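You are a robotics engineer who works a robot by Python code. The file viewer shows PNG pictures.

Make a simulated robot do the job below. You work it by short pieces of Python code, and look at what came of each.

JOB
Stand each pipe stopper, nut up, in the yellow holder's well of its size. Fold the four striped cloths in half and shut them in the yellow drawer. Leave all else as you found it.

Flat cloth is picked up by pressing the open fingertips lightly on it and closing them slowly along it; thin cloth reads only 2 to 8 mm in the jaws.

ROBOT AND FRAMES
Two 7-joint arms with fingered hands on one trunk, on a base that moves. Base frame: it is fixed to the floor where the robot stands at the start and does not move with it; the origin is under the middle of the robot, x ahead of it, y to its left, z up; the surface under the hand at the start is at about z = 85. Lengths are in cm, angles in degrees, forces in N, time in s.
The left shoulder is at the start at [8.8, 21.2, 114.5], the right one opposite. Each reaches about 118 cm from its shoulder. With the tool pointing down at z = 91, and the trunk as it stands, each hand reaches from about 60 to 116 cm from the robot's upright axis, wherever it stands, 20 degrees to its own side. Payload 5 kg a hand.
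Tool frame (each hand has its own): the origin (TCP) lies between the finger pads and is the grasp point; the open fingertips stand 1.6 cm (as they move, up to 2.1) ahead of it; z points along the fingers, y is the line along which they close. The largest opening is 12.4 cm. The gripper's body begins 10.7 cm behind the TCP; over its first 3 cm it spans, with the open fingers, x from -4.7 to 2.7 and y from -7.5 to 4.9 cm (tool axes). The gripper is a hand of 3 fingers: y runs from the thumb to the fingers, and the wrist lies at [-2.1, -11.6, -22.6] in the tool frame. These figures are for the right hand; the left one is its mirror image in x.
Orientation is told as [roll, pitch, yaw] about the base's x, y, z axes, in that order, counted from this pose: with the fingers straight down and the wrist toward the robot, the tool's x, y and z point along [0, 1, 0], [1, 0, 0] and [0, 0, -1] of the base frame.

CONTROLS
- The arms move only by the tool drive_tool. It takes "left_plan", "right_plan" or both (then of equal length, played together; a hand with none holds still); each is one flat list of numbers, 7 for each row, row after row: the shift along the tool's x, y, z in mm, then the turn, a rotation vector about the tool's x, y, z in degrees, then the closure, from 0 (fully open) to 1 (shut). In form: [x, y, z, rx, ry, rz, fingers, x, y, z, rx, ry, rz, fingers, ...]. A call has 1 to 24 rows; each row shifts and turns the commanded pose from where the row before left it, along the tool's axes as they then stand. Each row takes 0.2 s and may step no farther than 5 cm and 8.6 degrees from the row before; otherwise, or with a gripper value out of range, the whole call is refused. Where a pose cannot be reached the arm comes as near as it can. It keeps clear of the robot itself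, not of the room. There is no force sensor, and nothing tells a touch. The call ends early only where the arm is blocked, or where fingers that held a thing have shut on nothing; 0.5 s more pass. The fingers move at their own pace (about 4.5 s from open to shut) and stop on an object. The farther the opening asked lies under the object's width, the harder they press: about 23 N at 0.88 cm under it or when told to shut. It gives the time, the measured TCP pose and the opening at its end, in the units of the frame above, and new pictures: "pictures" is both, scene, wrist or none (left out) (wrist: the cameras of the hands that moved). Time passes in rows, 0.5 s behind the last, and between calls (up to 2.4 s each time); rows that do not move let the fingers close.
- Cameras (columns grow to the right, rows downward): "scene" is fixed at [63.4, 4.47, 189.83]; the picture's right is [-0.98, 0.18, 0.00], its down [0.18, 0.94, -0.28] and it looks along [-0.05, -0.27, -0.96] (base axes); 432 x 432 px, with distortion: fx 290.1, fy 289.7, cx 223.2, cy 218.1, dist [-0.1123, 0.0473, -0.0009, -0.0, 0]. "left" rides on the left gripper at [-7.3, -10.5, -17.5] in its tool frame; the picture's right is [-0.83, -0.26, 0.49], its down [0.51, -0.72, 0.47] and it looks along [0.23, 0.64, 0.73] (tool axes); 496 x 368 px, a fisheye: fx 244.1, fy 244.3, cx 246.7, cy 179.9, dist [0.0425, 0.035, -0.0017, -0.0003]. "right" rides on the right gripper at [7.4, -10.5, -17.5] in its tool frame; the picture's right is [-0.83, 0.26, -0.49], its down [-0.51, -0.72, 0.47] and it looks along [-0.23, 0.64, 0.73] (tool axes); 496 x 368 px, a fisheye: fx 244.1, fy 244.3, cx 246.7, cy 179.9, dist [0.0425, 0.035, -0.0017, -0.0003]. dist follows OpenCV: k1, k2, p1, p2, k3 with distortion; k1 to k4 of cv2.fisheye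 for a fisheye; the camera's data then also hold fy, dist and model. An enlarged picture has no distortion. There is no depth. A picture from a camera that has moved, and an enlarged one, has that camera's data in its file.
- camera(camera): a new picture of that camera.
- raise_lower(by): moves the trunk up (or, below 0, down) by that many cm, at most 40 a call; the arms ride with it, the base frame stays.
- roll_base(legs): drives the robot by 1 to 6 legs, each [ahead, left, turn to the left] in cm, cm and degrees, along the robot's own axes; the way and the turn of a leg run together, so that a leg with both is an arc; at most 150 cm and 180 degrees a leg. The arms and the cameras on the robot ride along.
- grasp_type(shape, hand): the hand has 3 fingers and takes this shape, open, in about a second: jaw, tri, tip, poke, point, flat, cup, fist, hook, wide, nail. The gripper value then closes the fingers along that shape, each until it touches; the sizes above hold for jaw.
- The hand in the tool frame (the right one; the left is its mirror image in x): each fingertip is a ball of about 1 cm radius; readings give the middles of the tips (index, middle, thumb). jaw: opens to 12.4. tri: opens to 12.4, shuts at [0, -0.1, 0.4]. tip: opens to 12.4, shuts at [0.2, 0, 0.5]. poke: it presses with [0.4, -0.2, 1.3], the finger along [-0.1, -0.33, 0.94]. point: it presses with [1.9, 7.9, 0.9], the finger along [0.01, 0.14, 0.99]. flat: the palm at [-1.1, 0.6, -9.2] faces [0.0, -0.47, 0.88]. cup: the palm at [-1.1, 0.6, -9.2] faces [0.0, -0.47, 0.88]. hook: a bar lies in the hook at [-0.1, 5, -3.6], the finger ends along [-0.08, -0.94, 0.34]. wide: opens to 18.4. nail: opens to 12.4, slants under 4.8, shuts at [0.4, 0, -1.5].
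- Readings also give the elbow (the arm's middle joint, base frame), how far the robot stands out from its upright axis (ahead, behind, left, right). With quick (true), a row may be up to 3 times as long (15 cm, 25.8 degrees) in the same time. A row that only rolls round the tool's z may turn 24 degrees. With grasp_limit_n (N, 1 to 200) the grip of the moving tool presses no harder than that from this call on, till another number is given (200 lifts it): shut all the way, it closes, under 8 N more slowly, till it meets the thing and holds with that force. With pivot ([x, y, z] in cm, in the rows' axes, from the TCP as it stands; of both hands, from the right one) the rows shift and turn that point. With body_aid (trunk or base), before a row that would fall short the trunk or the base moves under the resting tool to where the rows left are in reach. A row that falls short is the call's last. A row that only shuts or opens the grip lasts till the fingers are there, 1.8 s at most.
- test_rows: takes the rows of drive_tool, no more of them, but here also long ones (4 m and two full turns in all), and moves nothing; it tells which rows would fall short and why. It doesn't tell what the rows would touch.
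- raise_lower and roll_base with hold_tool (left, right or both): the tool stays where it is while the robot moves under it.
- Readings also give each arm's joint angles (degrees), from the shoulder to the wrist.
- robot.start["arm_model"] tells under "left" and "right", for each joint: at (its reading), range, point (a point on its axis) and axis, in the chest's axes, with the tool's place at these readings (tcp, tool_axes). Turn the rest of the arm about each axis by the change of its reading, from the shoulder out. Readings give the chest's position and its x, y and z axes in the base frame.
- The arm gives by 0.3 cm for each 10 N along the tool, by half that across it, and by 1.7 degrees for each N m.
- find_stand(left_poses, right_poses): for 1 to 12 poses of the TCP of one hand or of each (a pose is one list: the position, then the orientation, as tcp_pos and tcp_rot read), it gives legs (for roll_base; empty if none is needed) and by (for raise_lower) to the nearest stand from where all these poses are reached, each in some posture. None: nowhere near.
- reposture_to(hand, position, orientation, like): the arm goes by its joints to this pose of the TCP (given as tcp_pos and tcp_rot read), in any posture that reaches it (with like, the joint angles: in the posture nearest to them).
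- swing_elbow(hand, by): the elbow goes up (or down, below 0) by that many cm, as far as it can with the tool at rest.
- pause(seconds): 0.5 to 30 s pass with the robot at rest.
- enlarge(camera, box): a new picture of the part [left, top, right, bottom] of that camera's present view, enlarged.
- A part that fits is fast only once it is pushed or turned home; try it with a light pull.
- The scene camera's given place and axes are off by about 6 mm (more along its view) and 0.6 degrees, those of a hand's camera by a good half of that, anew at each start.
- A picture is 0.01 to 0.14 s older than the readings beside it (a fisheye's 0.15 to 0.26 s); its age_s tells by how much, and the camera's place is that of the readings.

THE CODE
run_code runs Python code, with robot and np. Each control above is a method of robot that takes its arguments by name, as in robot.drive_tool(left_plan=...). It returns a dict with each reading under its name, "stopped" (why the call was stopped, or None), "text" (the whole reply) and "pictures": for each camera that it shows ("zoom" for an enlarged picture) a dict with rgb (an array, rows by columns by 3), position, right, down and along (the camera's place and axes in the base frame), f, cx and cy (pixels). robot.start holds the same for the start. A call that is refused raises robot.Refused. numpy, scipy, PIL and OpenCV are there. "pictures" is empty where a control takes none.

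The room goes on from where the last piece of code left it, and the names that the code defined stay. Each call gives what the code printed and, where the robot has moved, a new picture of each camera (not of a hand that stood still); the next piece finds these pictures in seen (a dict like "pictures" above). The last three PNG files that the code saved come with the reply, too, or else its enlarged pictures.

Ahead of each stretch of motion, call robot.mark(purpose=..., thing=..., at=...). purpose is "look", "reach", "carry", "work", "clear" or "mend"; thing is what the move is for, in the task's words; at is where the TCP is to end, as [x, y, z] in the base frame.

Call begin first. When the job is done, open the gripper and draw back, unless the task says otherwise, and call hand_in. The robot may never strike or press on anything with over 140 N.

Request:
begin()

```text
The code runs in /workdir/runs/start0.
time_s: 0.0
left_tcp_pos: [59.26, -11.61, 102.55]
left_tcp_rot: [0.3, 0.2, 0.2]
left_finger_gap: 12.38
left_shape: jaw
left_fingertips: [[-0.95, 7.1, 0.34], [1.61, 7.2, 0.45], [0.06, -7.22, 0.17]]
left_joint angles: [136.1, 20.1, -87.8, 122.4, 67.7, -97.0, 100.5]
left_elbow: [53.8, 34.31, 125.01]
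right_tcp_pos: [45.85, -67.94, 95.81]
right_tcp_rot: [-0.1, -0.1, -0.1]
right_finger_gap: 12.38
right_shape: jaw
right_fingertips: [[0.92, 7.12, 0.42], [-1.65, 7.2, 0.52], [-0.01, -7.26, 0.18]]
right_joint angles: [51.5, 134.2, -55.8, 115.6, -23.4, 17.2, 135.7]
right_elbow: [0.91, -57.51, 144.8]
trunk travel left (down, up): [-33.7, 22.6]
robot x, y, heading: [0.16, -0.07, -0.0]
stands out: [69.0, 29.0, 42.0, 78.0]
chest position: [7.15, 0.02, 115.63]
chest axes: [[0.8369, 0.0001, -0.5474], [-0.0002, 1.0, 0.0], [0.5474, 0.0001, 0.8369]]
at 0 s; pictures: scene, right, left
```

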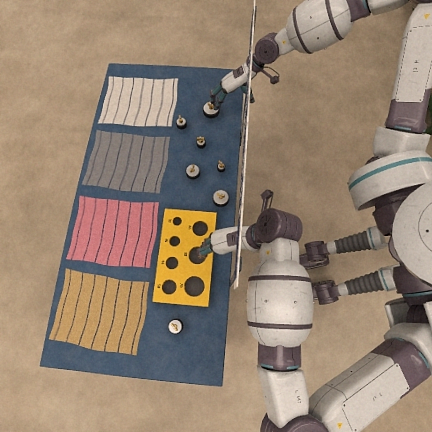

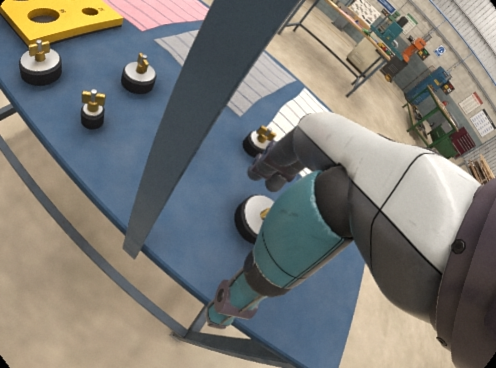

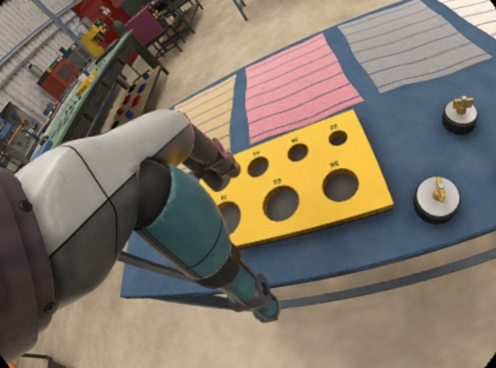

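```python
from PIL import Image
import cv2, json
print(robot.start.keys())
print(robot.start.get('text'))
print(robot.start['arm_model'])
def save(p,name,scale=1):
    im=Image.fromarray(p['rgb'])
    if scale!=1: im=im.resize((int(im.width*scale),int(im.height*scale)),Image.LANCZOS)
    im.save(name)
r=robot.camera(camera='scene')
p=r['pictures']['scene']
print({k:v for k,v in p.items() if k!='rgb'})
save(p,'s.png',2.4)
r=robot.enlarge(camera='scene',box=[140,180,280,350])
print({k:v for k,v in r['pictures']['zoom'].items() if k!='rgb'}, r['pictures']['zoom']['rgb'].shape)
save(r['pictures']['zoom'],'z1.png',2)
r=robot.enlarge(camera='scene',box=[160,60,300,220])
save(r['pictures']['zoom'],'z2.png',2)
```

```text
dict_keys(['stopped', 'text', 'time_s', 'left_tcp_pos', 'left_tcp_rot', 'left_finger_gap', 'left_shape', 'left_fingertips', 'left_joint angles', 'left_elbow', 'right_tcp_pos', 'right_tcp_rot', 'right_finger_gap', 'right_shape', 'right_fingertips', 'right_joint angles', 'right_elbow', 'trunk travel left (down, up)', 'robot x, y, heading', 'stands out', 'chest position', 'chest axes', 'pictures', 'arm_model'])
time_s: 0.0
left_tcp_pos: [59.26, -11.61, 102.55]
left_tcp_rot: [0.3, 0.2, 0.2]
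left_finger_gap: 12.38
left_shape: jaw
left_fingertips: [[-0.95, 7.1, 0.34], [1.61, 7.2, 0.45], [0.06, -7.22, 0.17]]
left_joint angles: [136.1, 20.1, -87.8, 122.4, 67.7, -97.0, 100.5]
left_elbow: [53.8, 34.31, 125.01]
right_tcp_pos: [45.85, -67.94, 95.81]
right_tcp_rot: [-0.1, -0.1, -0.1]
right_finger_gap: 12.38
right_shape: jaw
right_fingertips: [[0.92, 7.12, 0.42], [-1.65, 7.2, 0.52], [-0.01, -7.26, 0.18]]
right_joint angles: [51.5, 134.2, -55.8, 115.6, -23.4, 17.2, 135.7]
right_elbow: [0.91, -57.51, 144.8]
trunk travel left (down, up): [-33.7, 22.6]
robot x, y, heading: [0.16, -0.07, -0.0]
stands out: [69.0, 29.0, 42.0, 78.0]
chest position: [7.15, 0.02, 115.63]
chest axes: [[0.8369, 0.0001, -0.5474], [-0.0002, 1.0, 0.0], [0.5474, 0.0001, 0.8369]]
{'left': {'at': [136.07, 20.14, -87.75, 122.37, 67.72, -96.98, 100.45], 'range': [[-66.0, 170.0], [-23.0, 147.0], [-147.0, 147.0], [2.0, 144.0], [-164.0, 164.0], [-115.0, 115.0], [-172.0, 172.0]], 'point': [[2.0, 12.79, 0.0], [2.0, 21.17, 0.0], [11.35, 26.11, 9.7], [33.92, 34.28, 33.33], [33.88, 19.72, 34.08], [28.75, -9.61, 30.19], [33.92, -9.58, 28.31]], 'axis': [[0.0, -1.0, 0.0], [-0.7202, 0.0, 0.6938], [-0.6514, -0.3443, -0.6761], [0.729, -0.0368, -0.6835], [0.1709, 0.9767, 0.1297], [-0.337, 0.1816, -0.9238], [-0.9398, -0.0054, 0.3417]], 'slides': [False, False, False, False, False, False, False], 'tcp': [50.76, -11.61, 17.58], 'tool_axes': [[-0.005, 1.0, 0.002], [0.8385, 0.0031, 0.5449], [0.5449, 0.0044, -0.8385]]}, 'right': {'at': [51.52, 134.18, -55.76, 115.65, -23.42, 17.15, 135.73], 'range': [[-66.0, 170.0], [-23.0, 147.0], [-147.0, 147.0], [2.0, 144.0], [-164.0, 164.0], [-115.0, 115.0], [-172.0, 172.0]], 'point': [[2.0, -12.8, 0.0], [2.0, -21.17, 0.0], [-5.83, -31.47, 6.22], [-21.18, -57.55, 21.0], [-7.97, -63.72,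 20.78], [21.16, -69.99, 17.08], [26.34, -70.01, 15.23]], 'axis': [[0.0, -1.0, 0.0], [-0.6222, 0.0, -0.7829], [-0.5456, -0.7171, 0.4336], [0.1984, 0.3922, 0.8982], [0.9701, -0.209, -0.1231], [0.2375, 0.7159, 0.6565], [0.9415, -0.0032, -0.3371]], 'slides': [False, False, False, False, False, False, False], 'tcp': [43.23, -67.94, 4.59], 'tool_axes': [[0.0031, 1.0, -0.0009], [0.8358, -0.0021, 0.5491], [0.549, -0.0025, -0.8358]]}}
{'position': array([ 63.4 ,   4.47, 189.83]), 'right': array([-0.9833,  0.1822,  0.    ]), 'down': array([ 0.1751,  0.9449, -0.2766]), 'along': array([-0.0504, -0.272 , -0.961 ]), 'f': 290.1, 'cx': 223.2, 'cy': 218.1, 'fy': 289.7, 'dist': array([-0.1123,  0.0473, -0.0009, -0.    ,  0.    ]), 'model': 'radial', 'age_s': 0.101}
{'position': array([ 63.4 ,   4.47, 189.83]), 'right': array([-0.9833,  0.1822,  0.    ]), 'down': array([ 0.1751,  0.9449, -0.2766]), 'along': array([-0.0504, -0.272 , -0.961 ]), 'f': 716.5, 'cx': 249.9, 'cy': 95.0, 'age_s': 0.101} (432, 432, 3)
at 0 s; pictures: s.png, z1.png, z2.png
```

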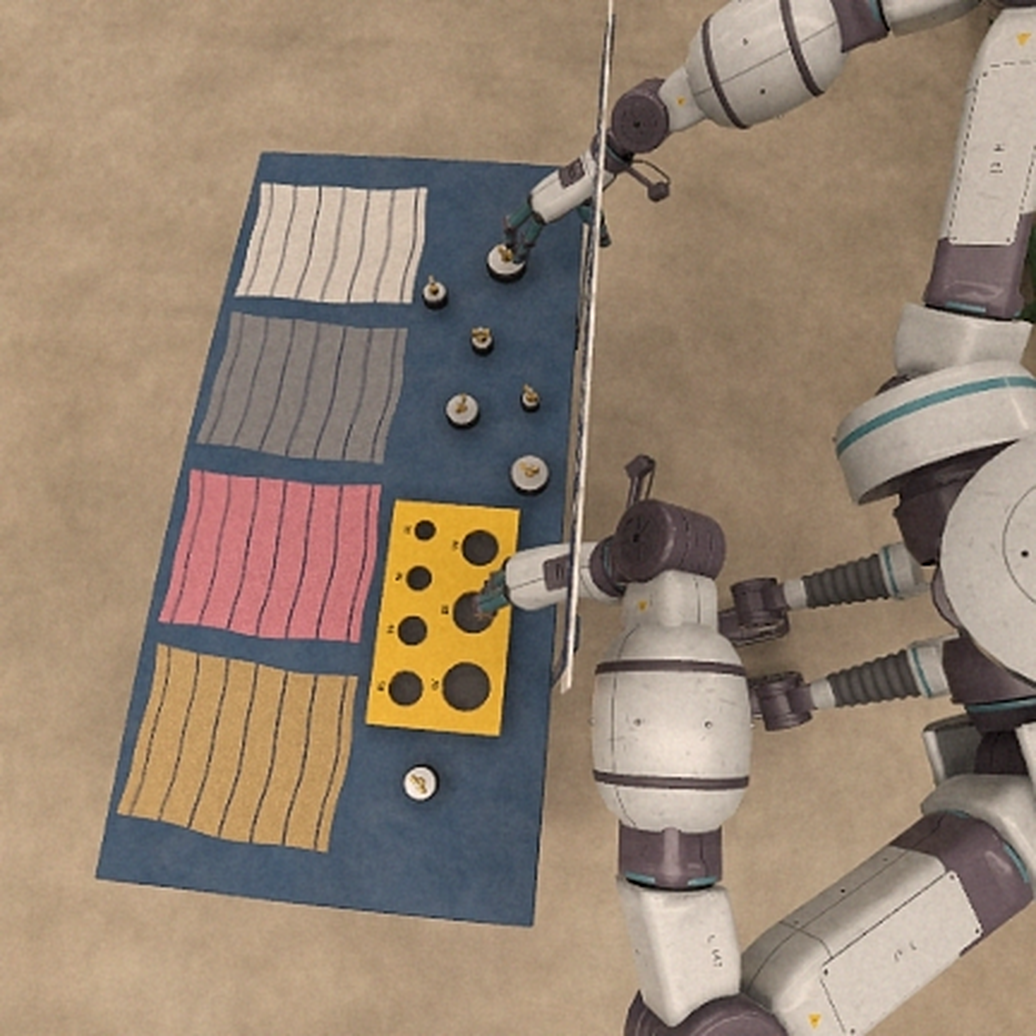

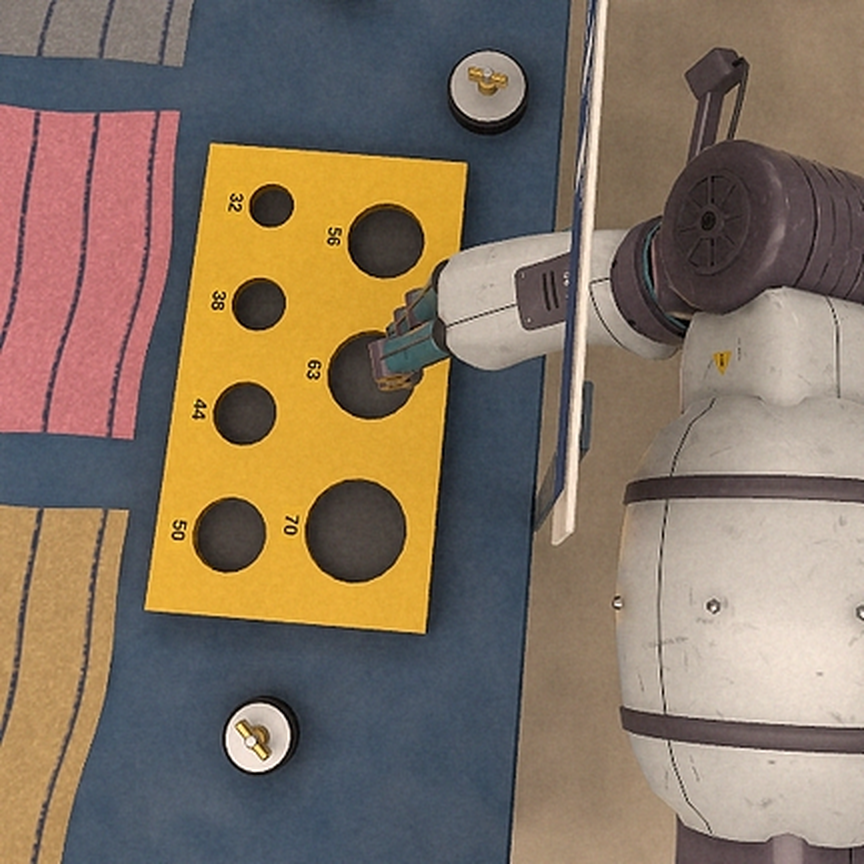

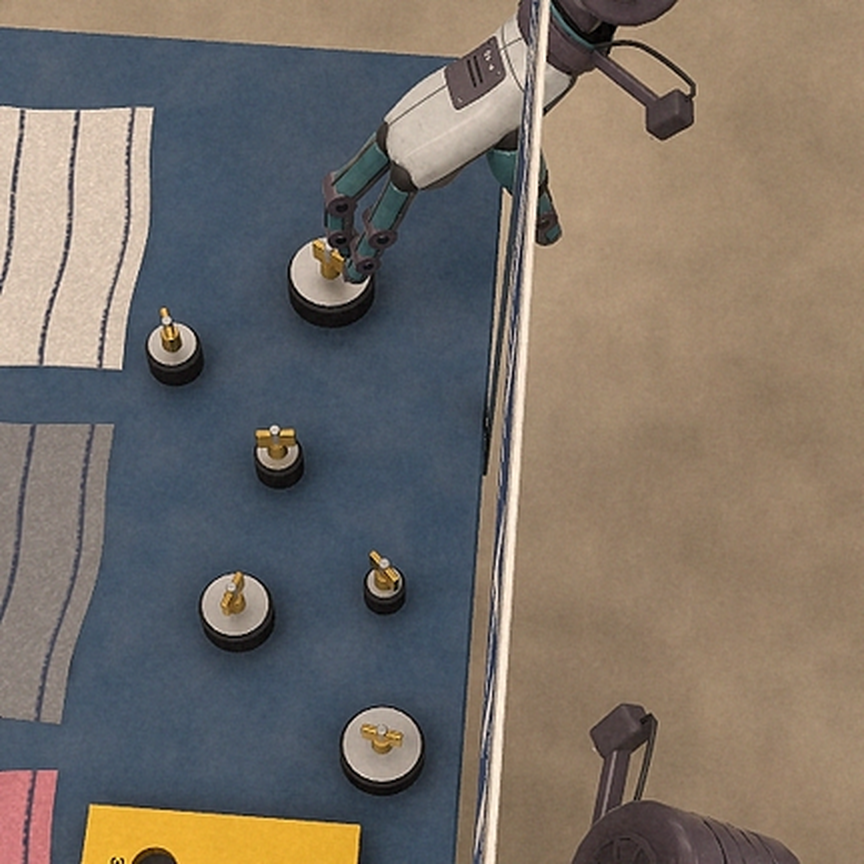

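```python
r=robot.camera(camera='right'); pr=r['pictures']['right']; save(pr,'r.png',2.2)
print({k:v for k,v in pr.items() if k!='rgb'})
r=robot.camera(camera='left'); pl=r['pictures']['left']; save(pl,'l.png',2.2)
print({k:v for k,v in pl.items() if k!='rgb'})
r=robot.enlarge(camera='scene',box=[180,0,330,300])
save(r['pictures']['zoom'],'z2.png',2)
```

```text
{'position': array([ 35.26, -60.44, 113.21]), 'right': array([ 0.2598, -0.8288,  0.4955]), 'down': array([-0.7211, -0.5078, -0.4714]), 'along': array([ 0.6423, -0.2349, -0.7296]), 'f': 244.1, 'cx': 246.7, 'cy': 179.9, 'fy': 244.3, 'dist': array([ 0.0425,  0.035 , -0.0017, -0.0003]), 'model': 'fisheye', 'age_s': 0.178}
{'position': array([ 48.75, -18.98, 120.05]), 'right': array([-0.2599, -0.8292, -0.4948]), 'down': array([-0.7248,  0.5061, -0.4674]), 'along': array([ 0.638 ,  0.2372, -0.7326]), 'f': 244.1, 'cx': 246.7, 'cy': 179.9, 'fy': 244.3, 'dist': array([ 0.0425,  0.035 , -0.0017, -0.0003]), 'model': 'fisheye', 'age_s': 0.213}
at 0 s; pictures: r.png, l.png, z2.png
```

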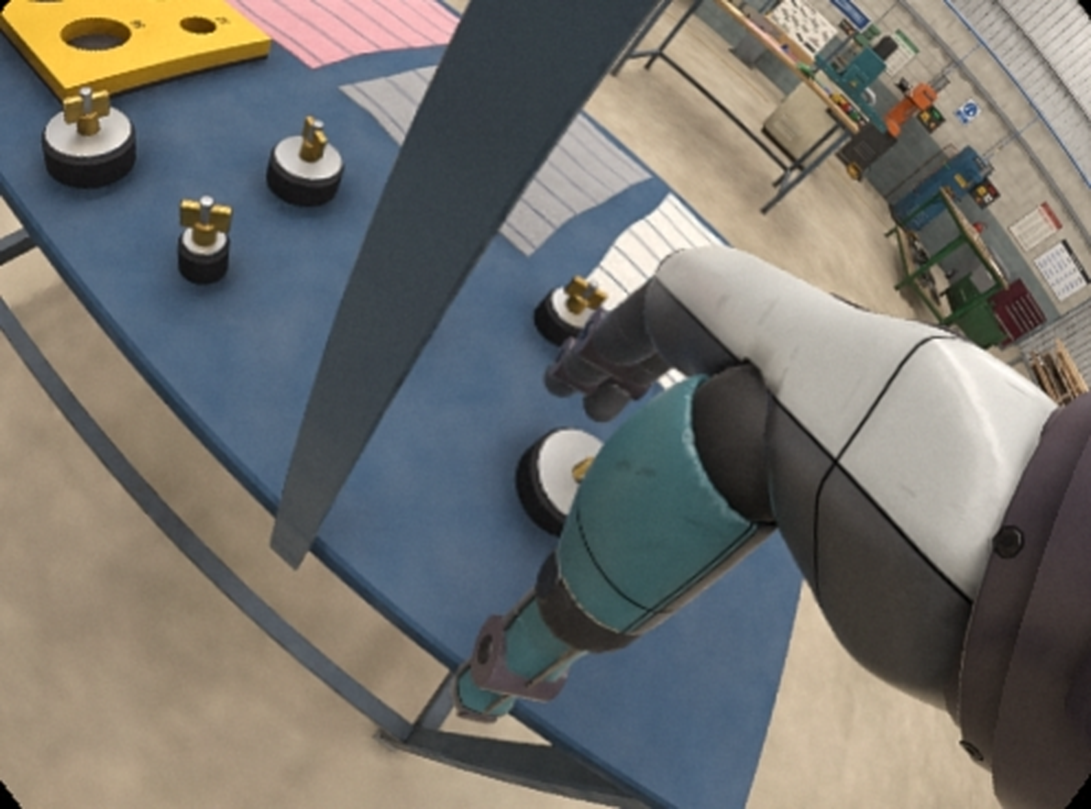

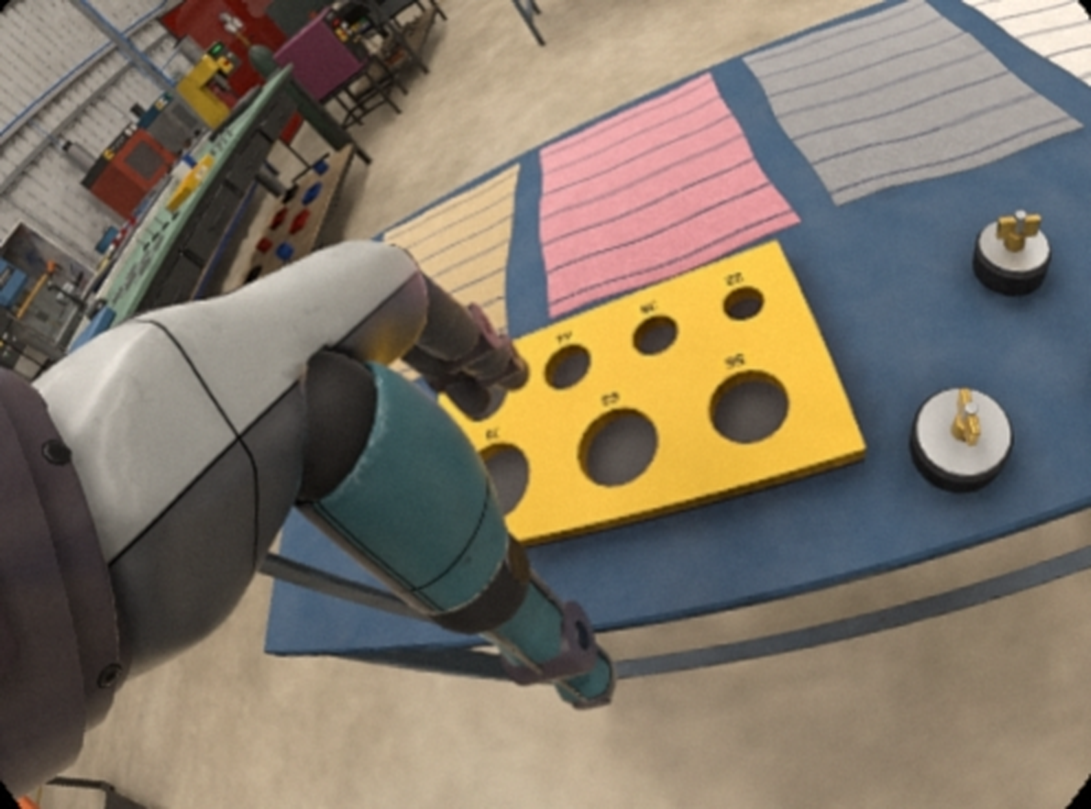

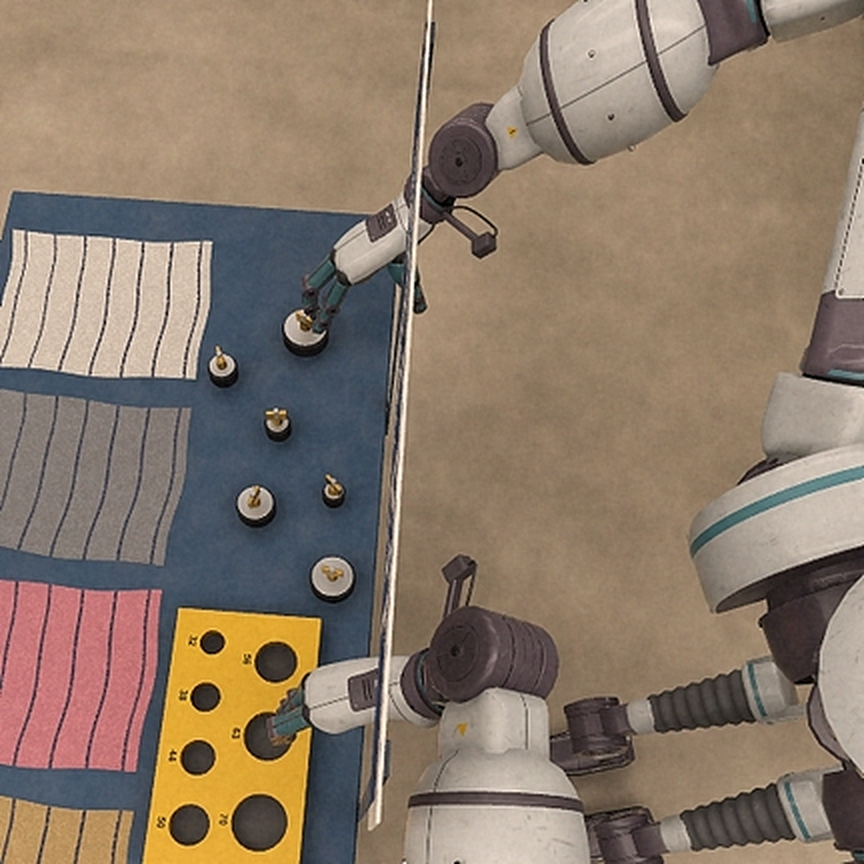

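```python
from scipy.spatial.transform import Rotation as Rot
def ray(p,u,v):
    f=p['f']; fy=p.get('fy',f)
    K=np.array([[f,0,p['cx']],[0,fy,p['cy']],[0,0,1.]])
    pt=np.array([[[u,v]]],float)
    m=p.get('model')
    if m=='fisheye':
        xd=(u-p['cx'])/f; yd=(v-p['cy'])/fy; td=np.hypot(xd,yd); k=p['dist']; t=td
        for i in range(20):
            g=t*(1+k[0]*t**2+k[1]*t**4+k[2]*t**6+k[3]*t**8)-td
            dg=1+3*k[0]*t**2+5*k[1]*t**4+7*k[2]*t**6+9*k[3]*t**8
            t-=g/dg
        s=np.sin(t)/max(td,1e-9)
        d=p['right']*xd*s+p['down']*yd*s+p['along']*np.cos(t)
    else:
        if m=='radial':
            x,y=cv2.undistortPointsIter(pt,K,np.array(p['dist'],float),None,None,(3,100,1e-9))[0,0]
        else:
            x=(u-p['cx'])/f; y=(v-p['cy'])/fy
        d=p['right']*x+p['down']*y+p['along']
    return d/np.linalg.norm(d)
def onz(p,u,v,z):
    d=ray(p,u,v); o=np.array(p['position'],float)
    return o+d*(z-o[2])/d[2]
def proj(p,P):
    P=np.atleast_2d(np.array(P,float))-p['position']
    X=P@p['right'];Y=P@p['down'];Z=P@p['along']
    f=p['f']; fy=p.get('fy',f); m=p.get('model')
    if m=='fisheye':
        r=np.hypot(X,Y); t=np.arctan2(r,Z); k=p['dist']
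        td=t*(1+k[0]*t**2+k[1]*t**4+k[2]*t**6+k[3]*t**8)
        x=X/np.maximum(r,1e-9)*td; y=Y/np.maximum(r,1e-9)*td
    else:
        x=X/Z;y=Y/Z
        if m=='radial':
            k1,k2,p1,p2,k3=p['dist']; r2=x*x+y*y; c=1+k1*r2+k2*r2**2+k3*r2**3
            x,y=x*c+2*p1*x*y+p2*(r2+2*x*x), y*c+p1*(r2+2*y*y)+2*p2*x*y
    return np.stack([x*f+p['cx'],y*fy+p['cy']],-1)
def tri(obs):
    A=np.zeros((3,3));b=np.zeros(3)
    for p,u,v in obs:
        d=ray(p,u,v);M=np.eye(3)-np.outer(d,d);A+=M;b+=M@p['position']
    X=np.linalg.solve(A,b)
    res=[float(np.linalg.norm(np.cross(X-p['position'],ray(p,u,v)))) for p,u,v in obs]
    return X,np.round(res,2)
np.set_printoptions(precision=2,suppress=True)
ps=p
S=lambda u,v:(u/2.4-0.29,v/2.4-0.29)
for n,(u,v) in dict(t1=(261,153),t2=(97,878),t3=(532,925),t4=(585,168),h1=(396,500),h2=(520,509),h3=(499,736),h4=(366,723)).items():
    print(n,onz(ps,*S(u,v),85))
Q=lambda u,v:(u/2.2-0.27,v/2.2-0.27)
print('table corner',tri([(ps,*S(532,925)),(pl,*Q(266,652))]))
print('holder c',tri([(ps,*S(520,509)),(pl,*Q(865,450)),(pr,*Q(58,92))]))
print('holder c',tri([(ps,*S(396,500)),(pl,*Q(778,241)),(pr,*Q(270,41))]))
print('pink c',tri([(ps,*S(381,486)),(pl,*Q(801,221)),(pr,*Q(314,68))]))
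print('grey c',tri([(ps,*S(383,463)),(pl,*Q(836,205)),(pr,*Q(340,88))]))
print('grey c2',tri([(ps,*S(408,328)),(pl,*Q(1084,126)),(pr,*Q(530,256))]))
print('post R foot', onz(pr,*Q(272,545),83),onz(pr,*Q(298,568),83),onz(pr,*Q(313,545),85))
print('post L', onz(pl,*Q(420,610),85))
```

```text
t1 [  96.93 -108.97   85.  ]
t2 [129.78  15.53  85.  ]
t3 [69.05 31.62 85.  ]
t4 [ 36.01 -92.73  85.  ]
h1 [ 79.12 -33.2   85.  ]
h2 [ 59.99 -28.12  85.  ]
h3 [69.11  5.41 85.  ]
h4 [88.07  0.19 85.  ]
table corner (array([68.76, 31.68, 85.25]), array([0.3, 0.3]))
holder c (array([ 59.8 , -26.98,  86.85]), array([0.59, 0.43, 0.68]))
holder c (array([ 78.77, -32.07,  86.75]), array([0.47, 0.34, 0.26]))
pink c (array([ 81.34, -35.81,  84.68]), array([0.3 , 0.33, 0.05]))
grey c (array([ 80.66, -39.5 ,  84.67]), array([0.49, 0.54, 0.1 ]))
grey c2 (array([ 73.68, -63.99,  84.42]), array([0.45, 0.51, 0.18]))
post R foot [ 42.55 -58.54  83.  ] [ 42.12 -60.37  83.  ] [ 43.12 -60.51  85.  ]
post L [65.85  9.34 85.  ]
at 0 s; pictures: none, as the robot has not moved
```

```python
r=robot.enlarge(camera='scene',box=[205,235,275,305]); za=r['pictures']['zoom']; save(za,'z1.png',2)
r=robot.enlarge(camera='scene',box=[215,0,290,75]); zb=r['pictures']['zoom']; save(zb,'z2.png',2)
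r=robot.enlarge(camera='scene',box=[205,80,285,160]); zc=r['pictures']['zoom']; save(zc,'z3.png',2)
for z in range(85,175,10):
    print(z, proj(ps,[42.5,-59.5,z]), proj(zb,[42.5,-59.5,z])*2,proj(zc,[42.5,-59.5,z])*2, proj(za,[61.5,9,z])*2)
```

```text
85 [[244.65 133.55]] [[ 335.52 1497.82]] [[423.5  584.71]] [[320.   956.43]]
95 [[246.45 119.22]] [[ 355.12 1344.86]] [[443.08 431.9 ]] [[330.14 972.53]]
105 [[248.57 102.33]] [[ 378.49 1162.5 ]] [[466.42 249.72]] [[342.71 992.48]]
115 [[251.09  82.14]] [[406.83 941.35]] [[494.74  28.79]] [[ 358.69 1017.84]]
125 [[254.15  57.61]] [[441.92 667.56]] [[ 529.79 -244.72]] [[ 379.7  1051.18]]
135 [[257.94  27.13]] [[486.48 319.81]] [[ 574.31 -592.13]] [[ 408.54 1096.94]]
145 [[262.83 -12.09]] [[ 544.97 -136.56]] [[  632.73 -1048.04]] [[ 450.58 1163.67]]
155 [[269.69 -66.46]] [[ 625.1  -761.85]] [[  712.78 -1672.71]] [[ 517.63 1270.07]]
165 [[ 281.63 -157.82]] [[  741.62 -1671.17]] [[  829.19 -2581.11]] [[ 641.37 1466.46]]
at 0 s; pictures: z1.png, z2.png, z3.png
```

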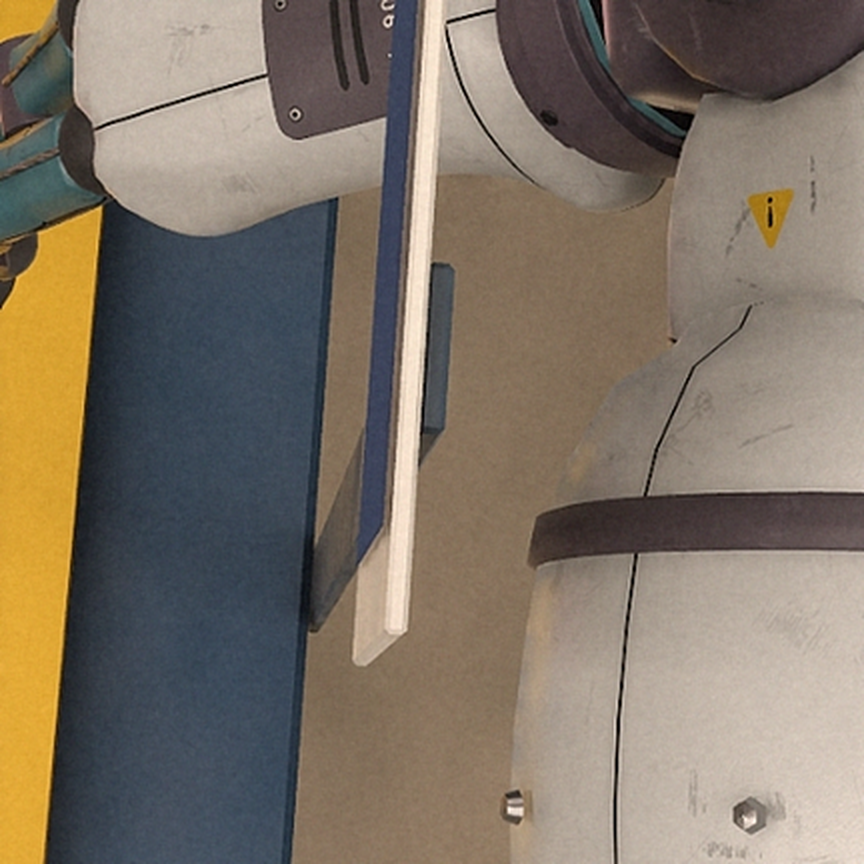

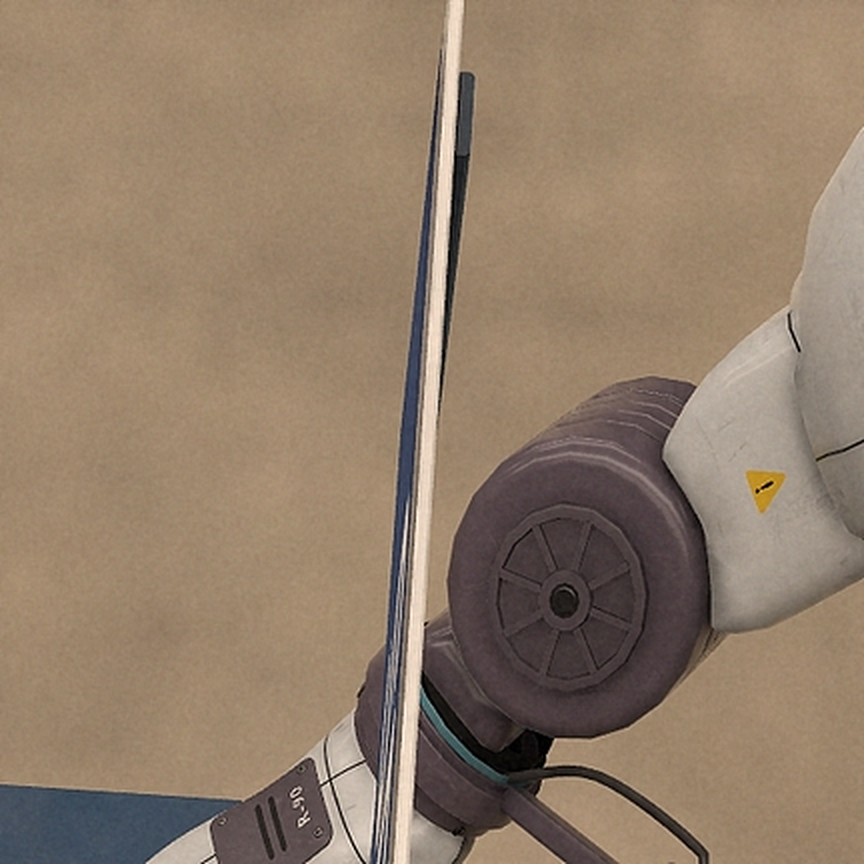

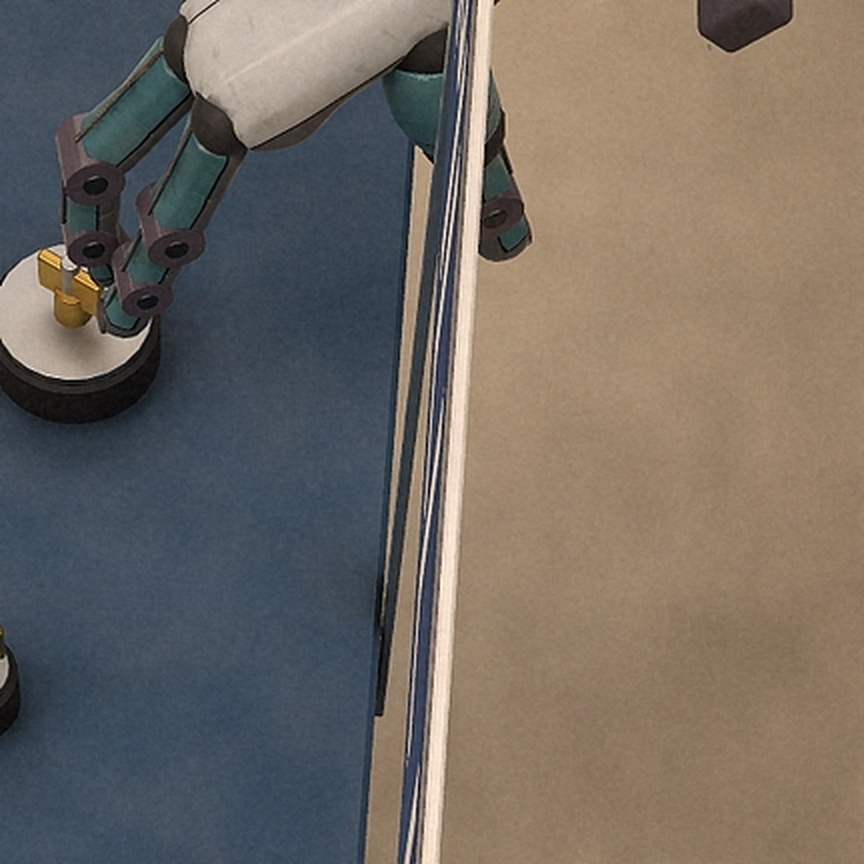

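```python
C=np.array(ps['position'])
def H(pp,u,v,z): return onz(pp,u/2-0.25,v/2-0.25,z)
print('L foot',H(za,312,632,80),H(za,312,632,83),H(za,312,570,85))
for z in (130,135,140,145,150):
    print(z,'L post top',H(za,435,430,z)[:2],H(za,445,265,z)[:2],'R post top',H(zb,462,155,z)[:2],H(zb,467,72,z)[:2],'board top end',H(za,396,632,z)[:2])
for z in (110,115,120,125,130,135):
    print(z,'board bottom end',H(za,360,664,z)[:2])
print('R foot',H(zc,378,715,80),H(zc,378,715,82))
print('table edge',H(za,296,864,85),H(za,336,200,85),H(zc,365,864,85),H(zc,414,150,85))
print(proj(pl,[[61.5,-3.8,z] for z in (80,85,95,105,115,125)])*2.2)
```

```text
L foot [59.88 -0.06 80.  ] [59.98  0.06 83.  ] [59.71 -1.59 85.  ]
130 L post top [58.82 -0.88] [58.1  -3.58] R post top [ 40.02 -70.99] [ 39.26 -73.84] board top end [60.11  2.25]
135 L post top [59.2  -0.43] [58.54 -2.9 ] R post top [ 41.97 -64.69] [ 41.28 -67.29] board top end [60.39  2.44]
140 L post top [59.59  0.02] [58.99 -2.23] R post top [ 43.93 -58.38] [ 43.29 -60.75] board top end [60.66  2.62]
145 L post top [59.97  0.46] [59.43 -1.56] R post top [ 45.88 -52.07] [ 45.31 -54.21] board top end [60.94  2.81]
150 L post top [60.35  0.91] [59.87 -0.89] R post top [ 47.83 -45.77] [ 47.33 -47.66] board top end [61.21  2.99]
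110 board bottom end [59.93  2.04]
115 board bottom end [60.15  2.19]
120 board bottom end [60.37  2.35]
125 board bottom end [60.58  2.5 ]
130 board bottom end [60.8   2.65]
135 board bottom end [61.02  2.8 ]
R foot [ 44.59 -56.95  80.  ] [ 44.94 -55.83  82.  ]
table edge [61.71  6.39 85.  ] [ 56.94 -12.14  85.  ] [ 47.23 -47.9   85.  ] [ 38.73 -79.81  85.  ]
[[ 591.49  609.59]
 [ 562.57  599.83]
 [ 482.3   570.89]
 [ 353.37  518.54]
 [ 147.17  419.46]
 [-139.2   251.76]]
at 0 s; pictures: none, as the robot has not moved
```

```python
r=robot.enlarge(camera='left',box=[0,0,220,180]); save(r['pictures']['zoom'],'z1.png',2)
r=robot.enlarge(camera='right',box=[270,0,496,190]); save(r['pictures']['zoom'],'z2.png',2)
r=robot.enlarge(camera='scene',box=[300,60,432,200]); save(r['pictures']['zoom'],'z3.png',2)
```

```text
at 0 s; pictures: z1.png, z2.png, z3.png
```

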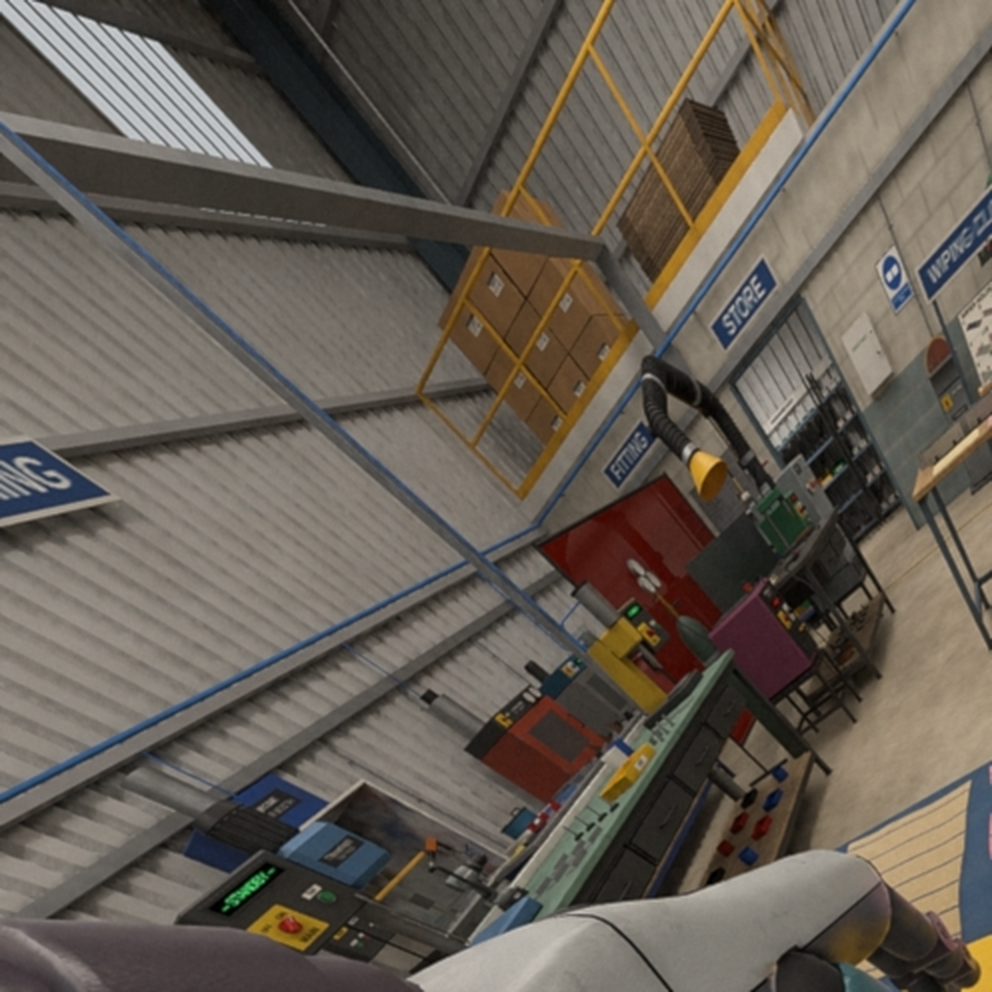

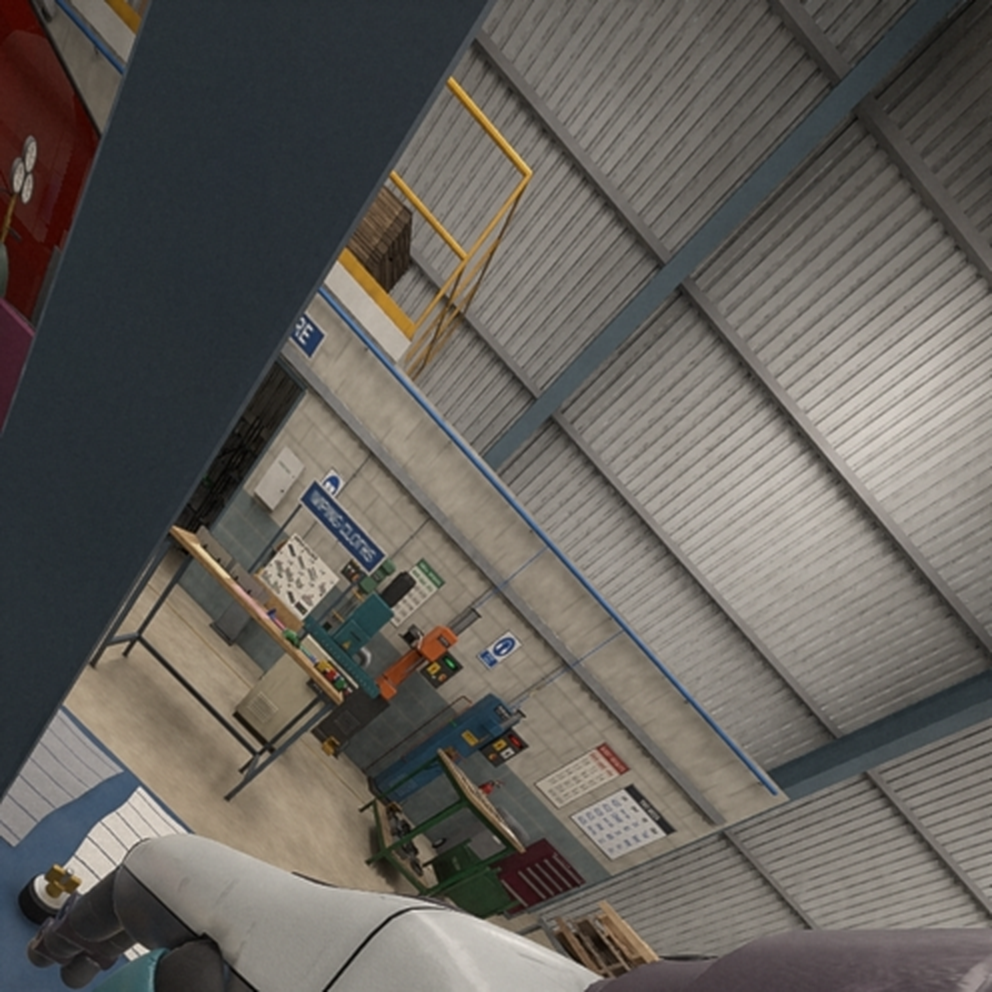

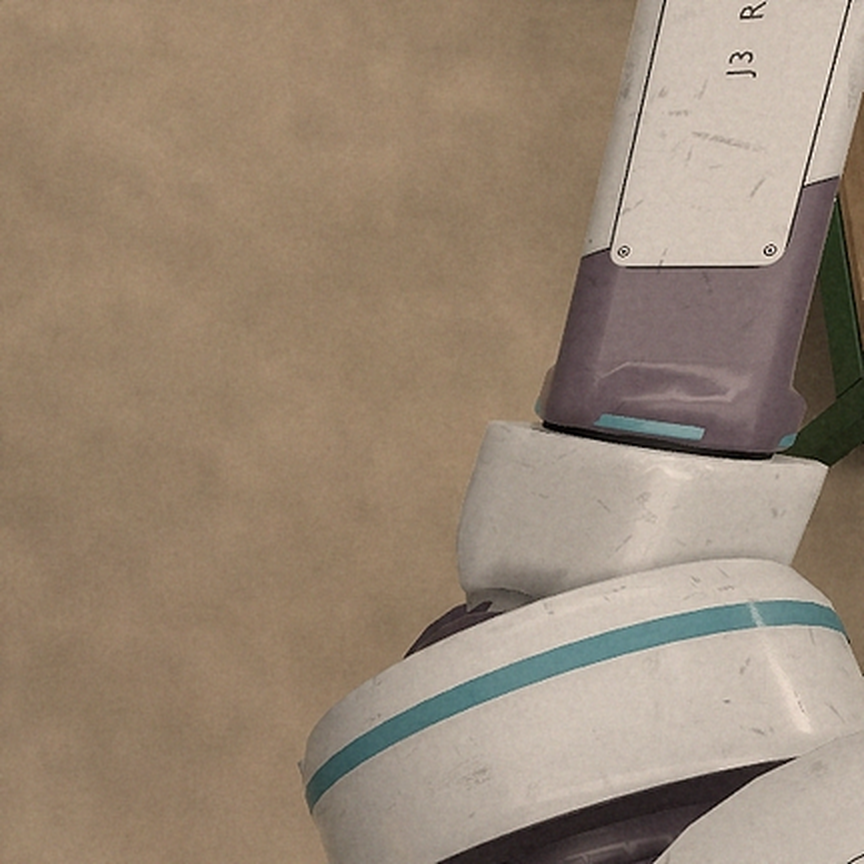

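```python
r=robot.enlarge(camera='right',box=[280,0,400,100]); zr1=r['pictures']['zoom']; save(zr1,'z1.png',2)
r=robot.enlarge(camera='right',box=[335,20,395,80]); zr2=r['pictures']['zoom']; save(zr2,'z2.png',2)
r=robot.enlarge(camera='left',box=[200,0,330,60]); zl1=r['pictures']['zoom']; save(zl1,'z3.png',2)
for z in (zr1,zr2,zl1): print({k:v for k,v in z.items() if k!='rgb'},z['rgb'].shape)
```

```text
{'position': array([ 35.26, -60.44, 113.21]), 'right': array([ 0.26, -0.83,  0.5 ]), 'down': array([-0.72, -0.51, -0.47]), 'along': array([ 0.64, -0.23, -0.73]), 'f': 708.6, 'cx': -100.7, 'cy': 717.7, 'age_s': 0.178} (496, 496, 3)
{'position': array([ 35.26, -60.44, 113.21]), 'right': array([ 0.26, -0.83,  0.5 ]), 'down': array([-0.72, -0.51, -0.47]), 'along': array([ 0.64, -0.23, -0.73]), 'f': 1270.8, 'cx': -497.1, 'cy': 1063.8, 'age_s': 0.178} (496, 496, 3)
{'position': array([ 48.75, -18.98, 120.05]), 'right': array([-0.26, -0.83, -0.49]), 'down': array([-0.72,  0.51, -0.47]), 'along': array([ 0.64,  0.24, -0.73]), 'f': 768.6, 'cx': 175.0, 'cy': 796.8, 'age_s': 0.213} (496, 496, 3)
at 0 s; pictures: z1.png, z2.png, z3.png
```

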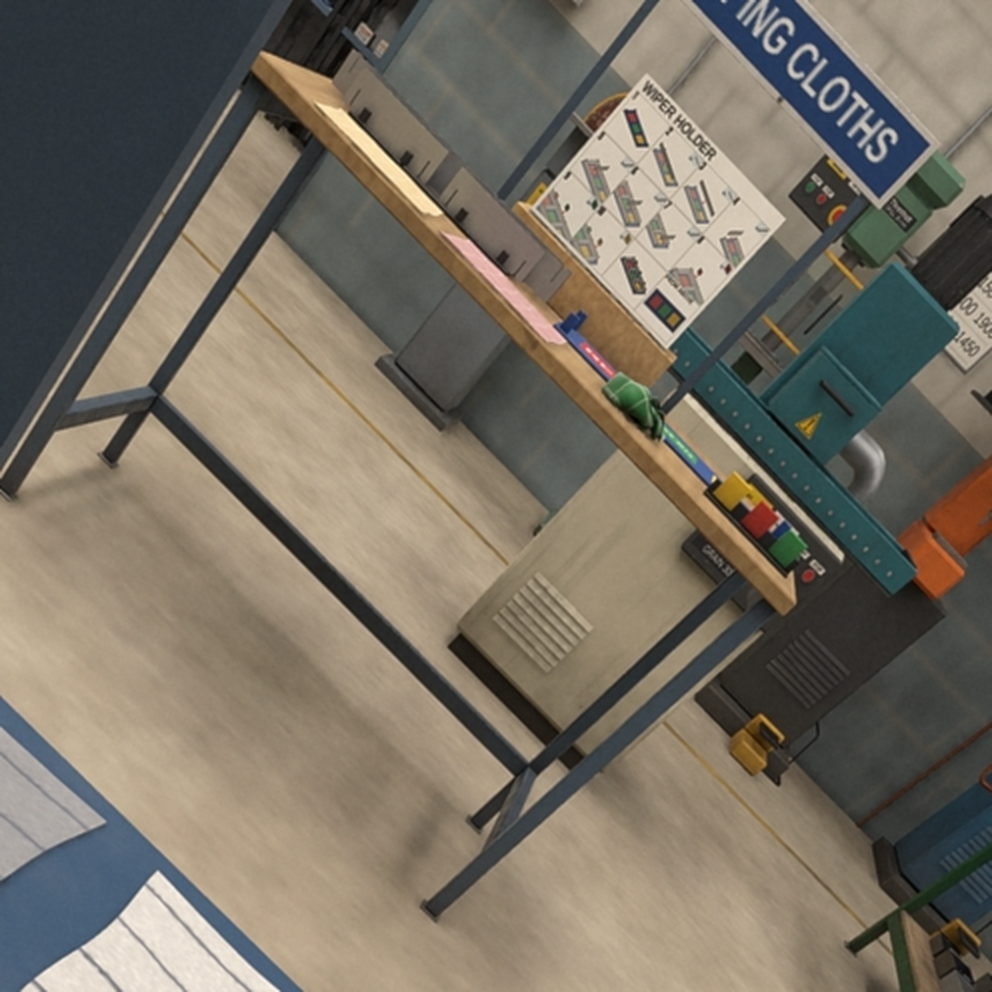

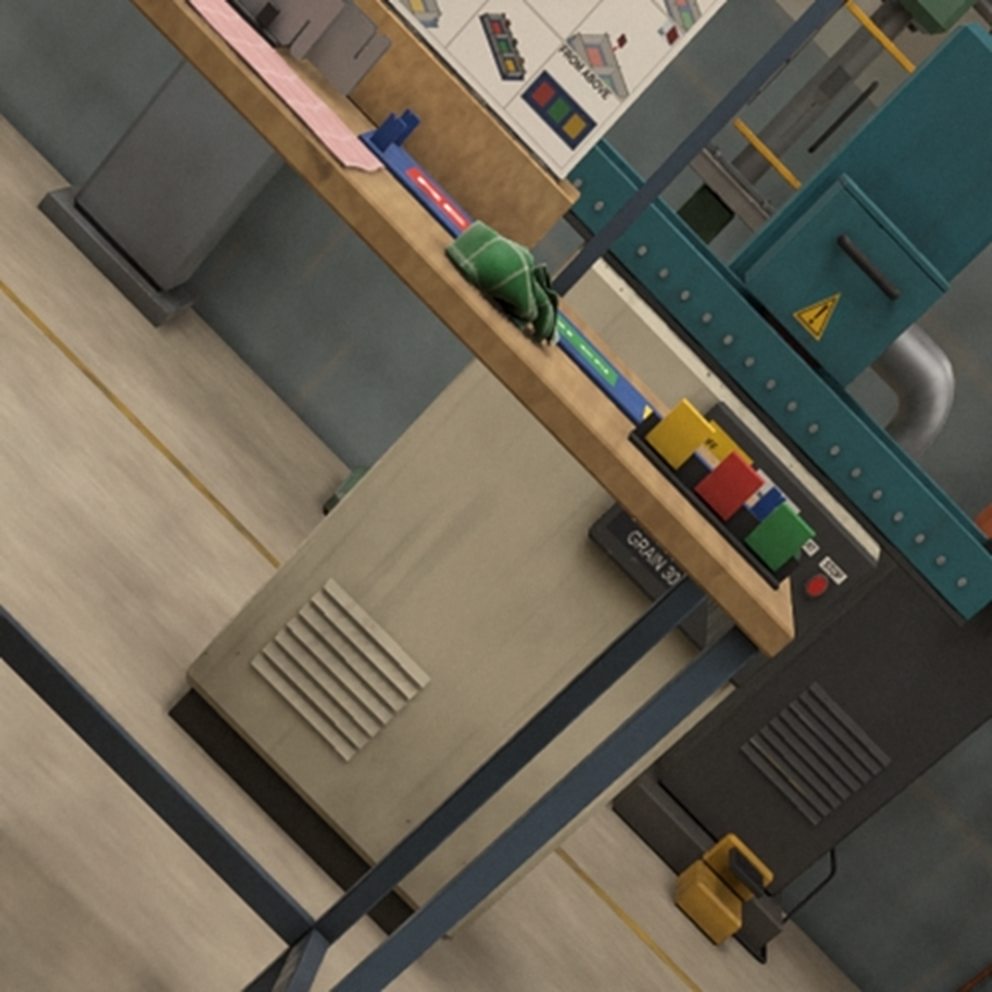

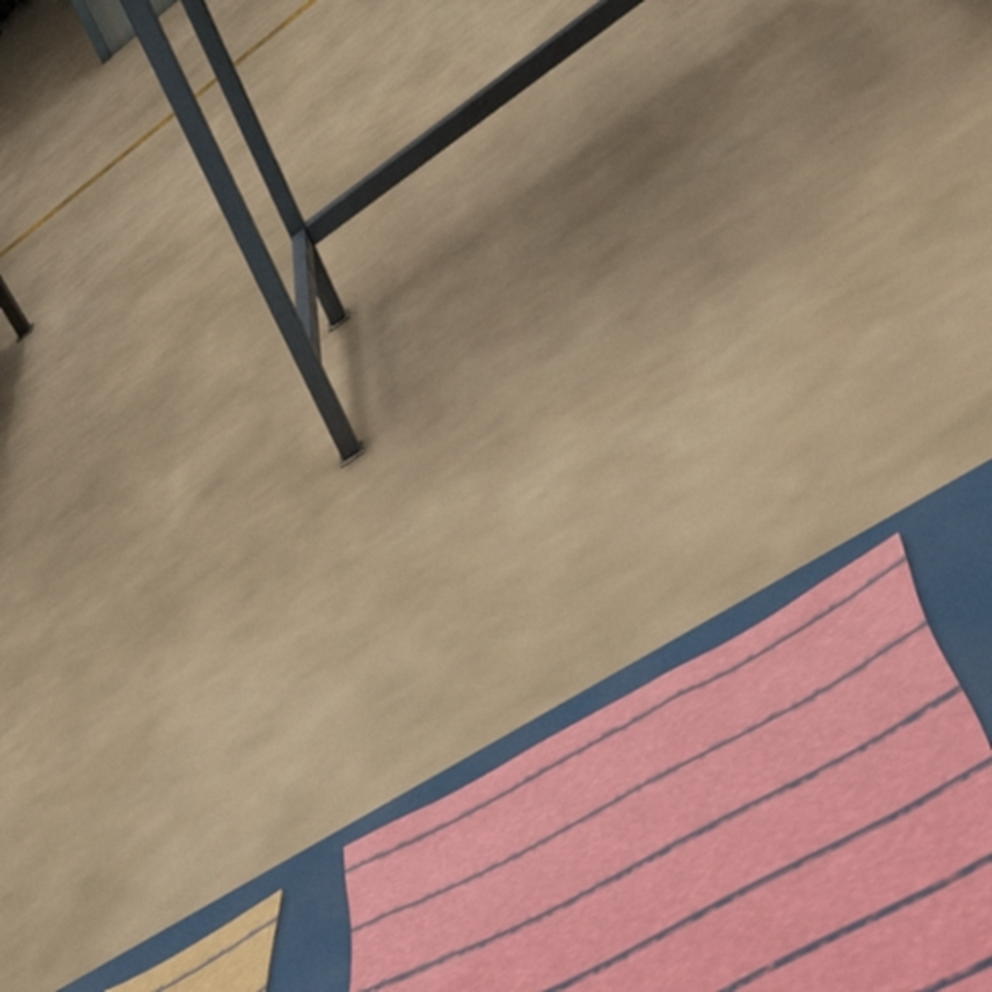

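```python
r=robot.enlarge(camera='left',box=[40,20,170,150]); zl2=r['pictures']['zoom']; save(zl2,'z1.png',2)
r=robot.enlarge(camera='right',box=[390,70,496,190]); zr3=r['pictures']['zoom']; save(zr3,'z2.png',2)
r=robot.enlarge(camera='left',box=[0,250,130,368]); zl3=r['pictures']['zoom']; save(zl3,'z3.png',2)
print('wiping bench feet',H(zr1,8,495,0),H(zr1,108,462,0),H(zr1,430,915,0),H(zr1,476,828,0), H(zl1,352,458,0),H(zl1,338,322,0))
```

```text
wiping bench feet [417.25 -67.01   0.  ] [489.57 -85.77   0.  ] [ 380.2  -201.12    0.  ] [ 454.14 -221.24    0.  ] [412.15 -61.61   0.  ] [484.27 -80.4    0.  ]
at 0 s; pictures: z1.png, z2.png, z3.png
```

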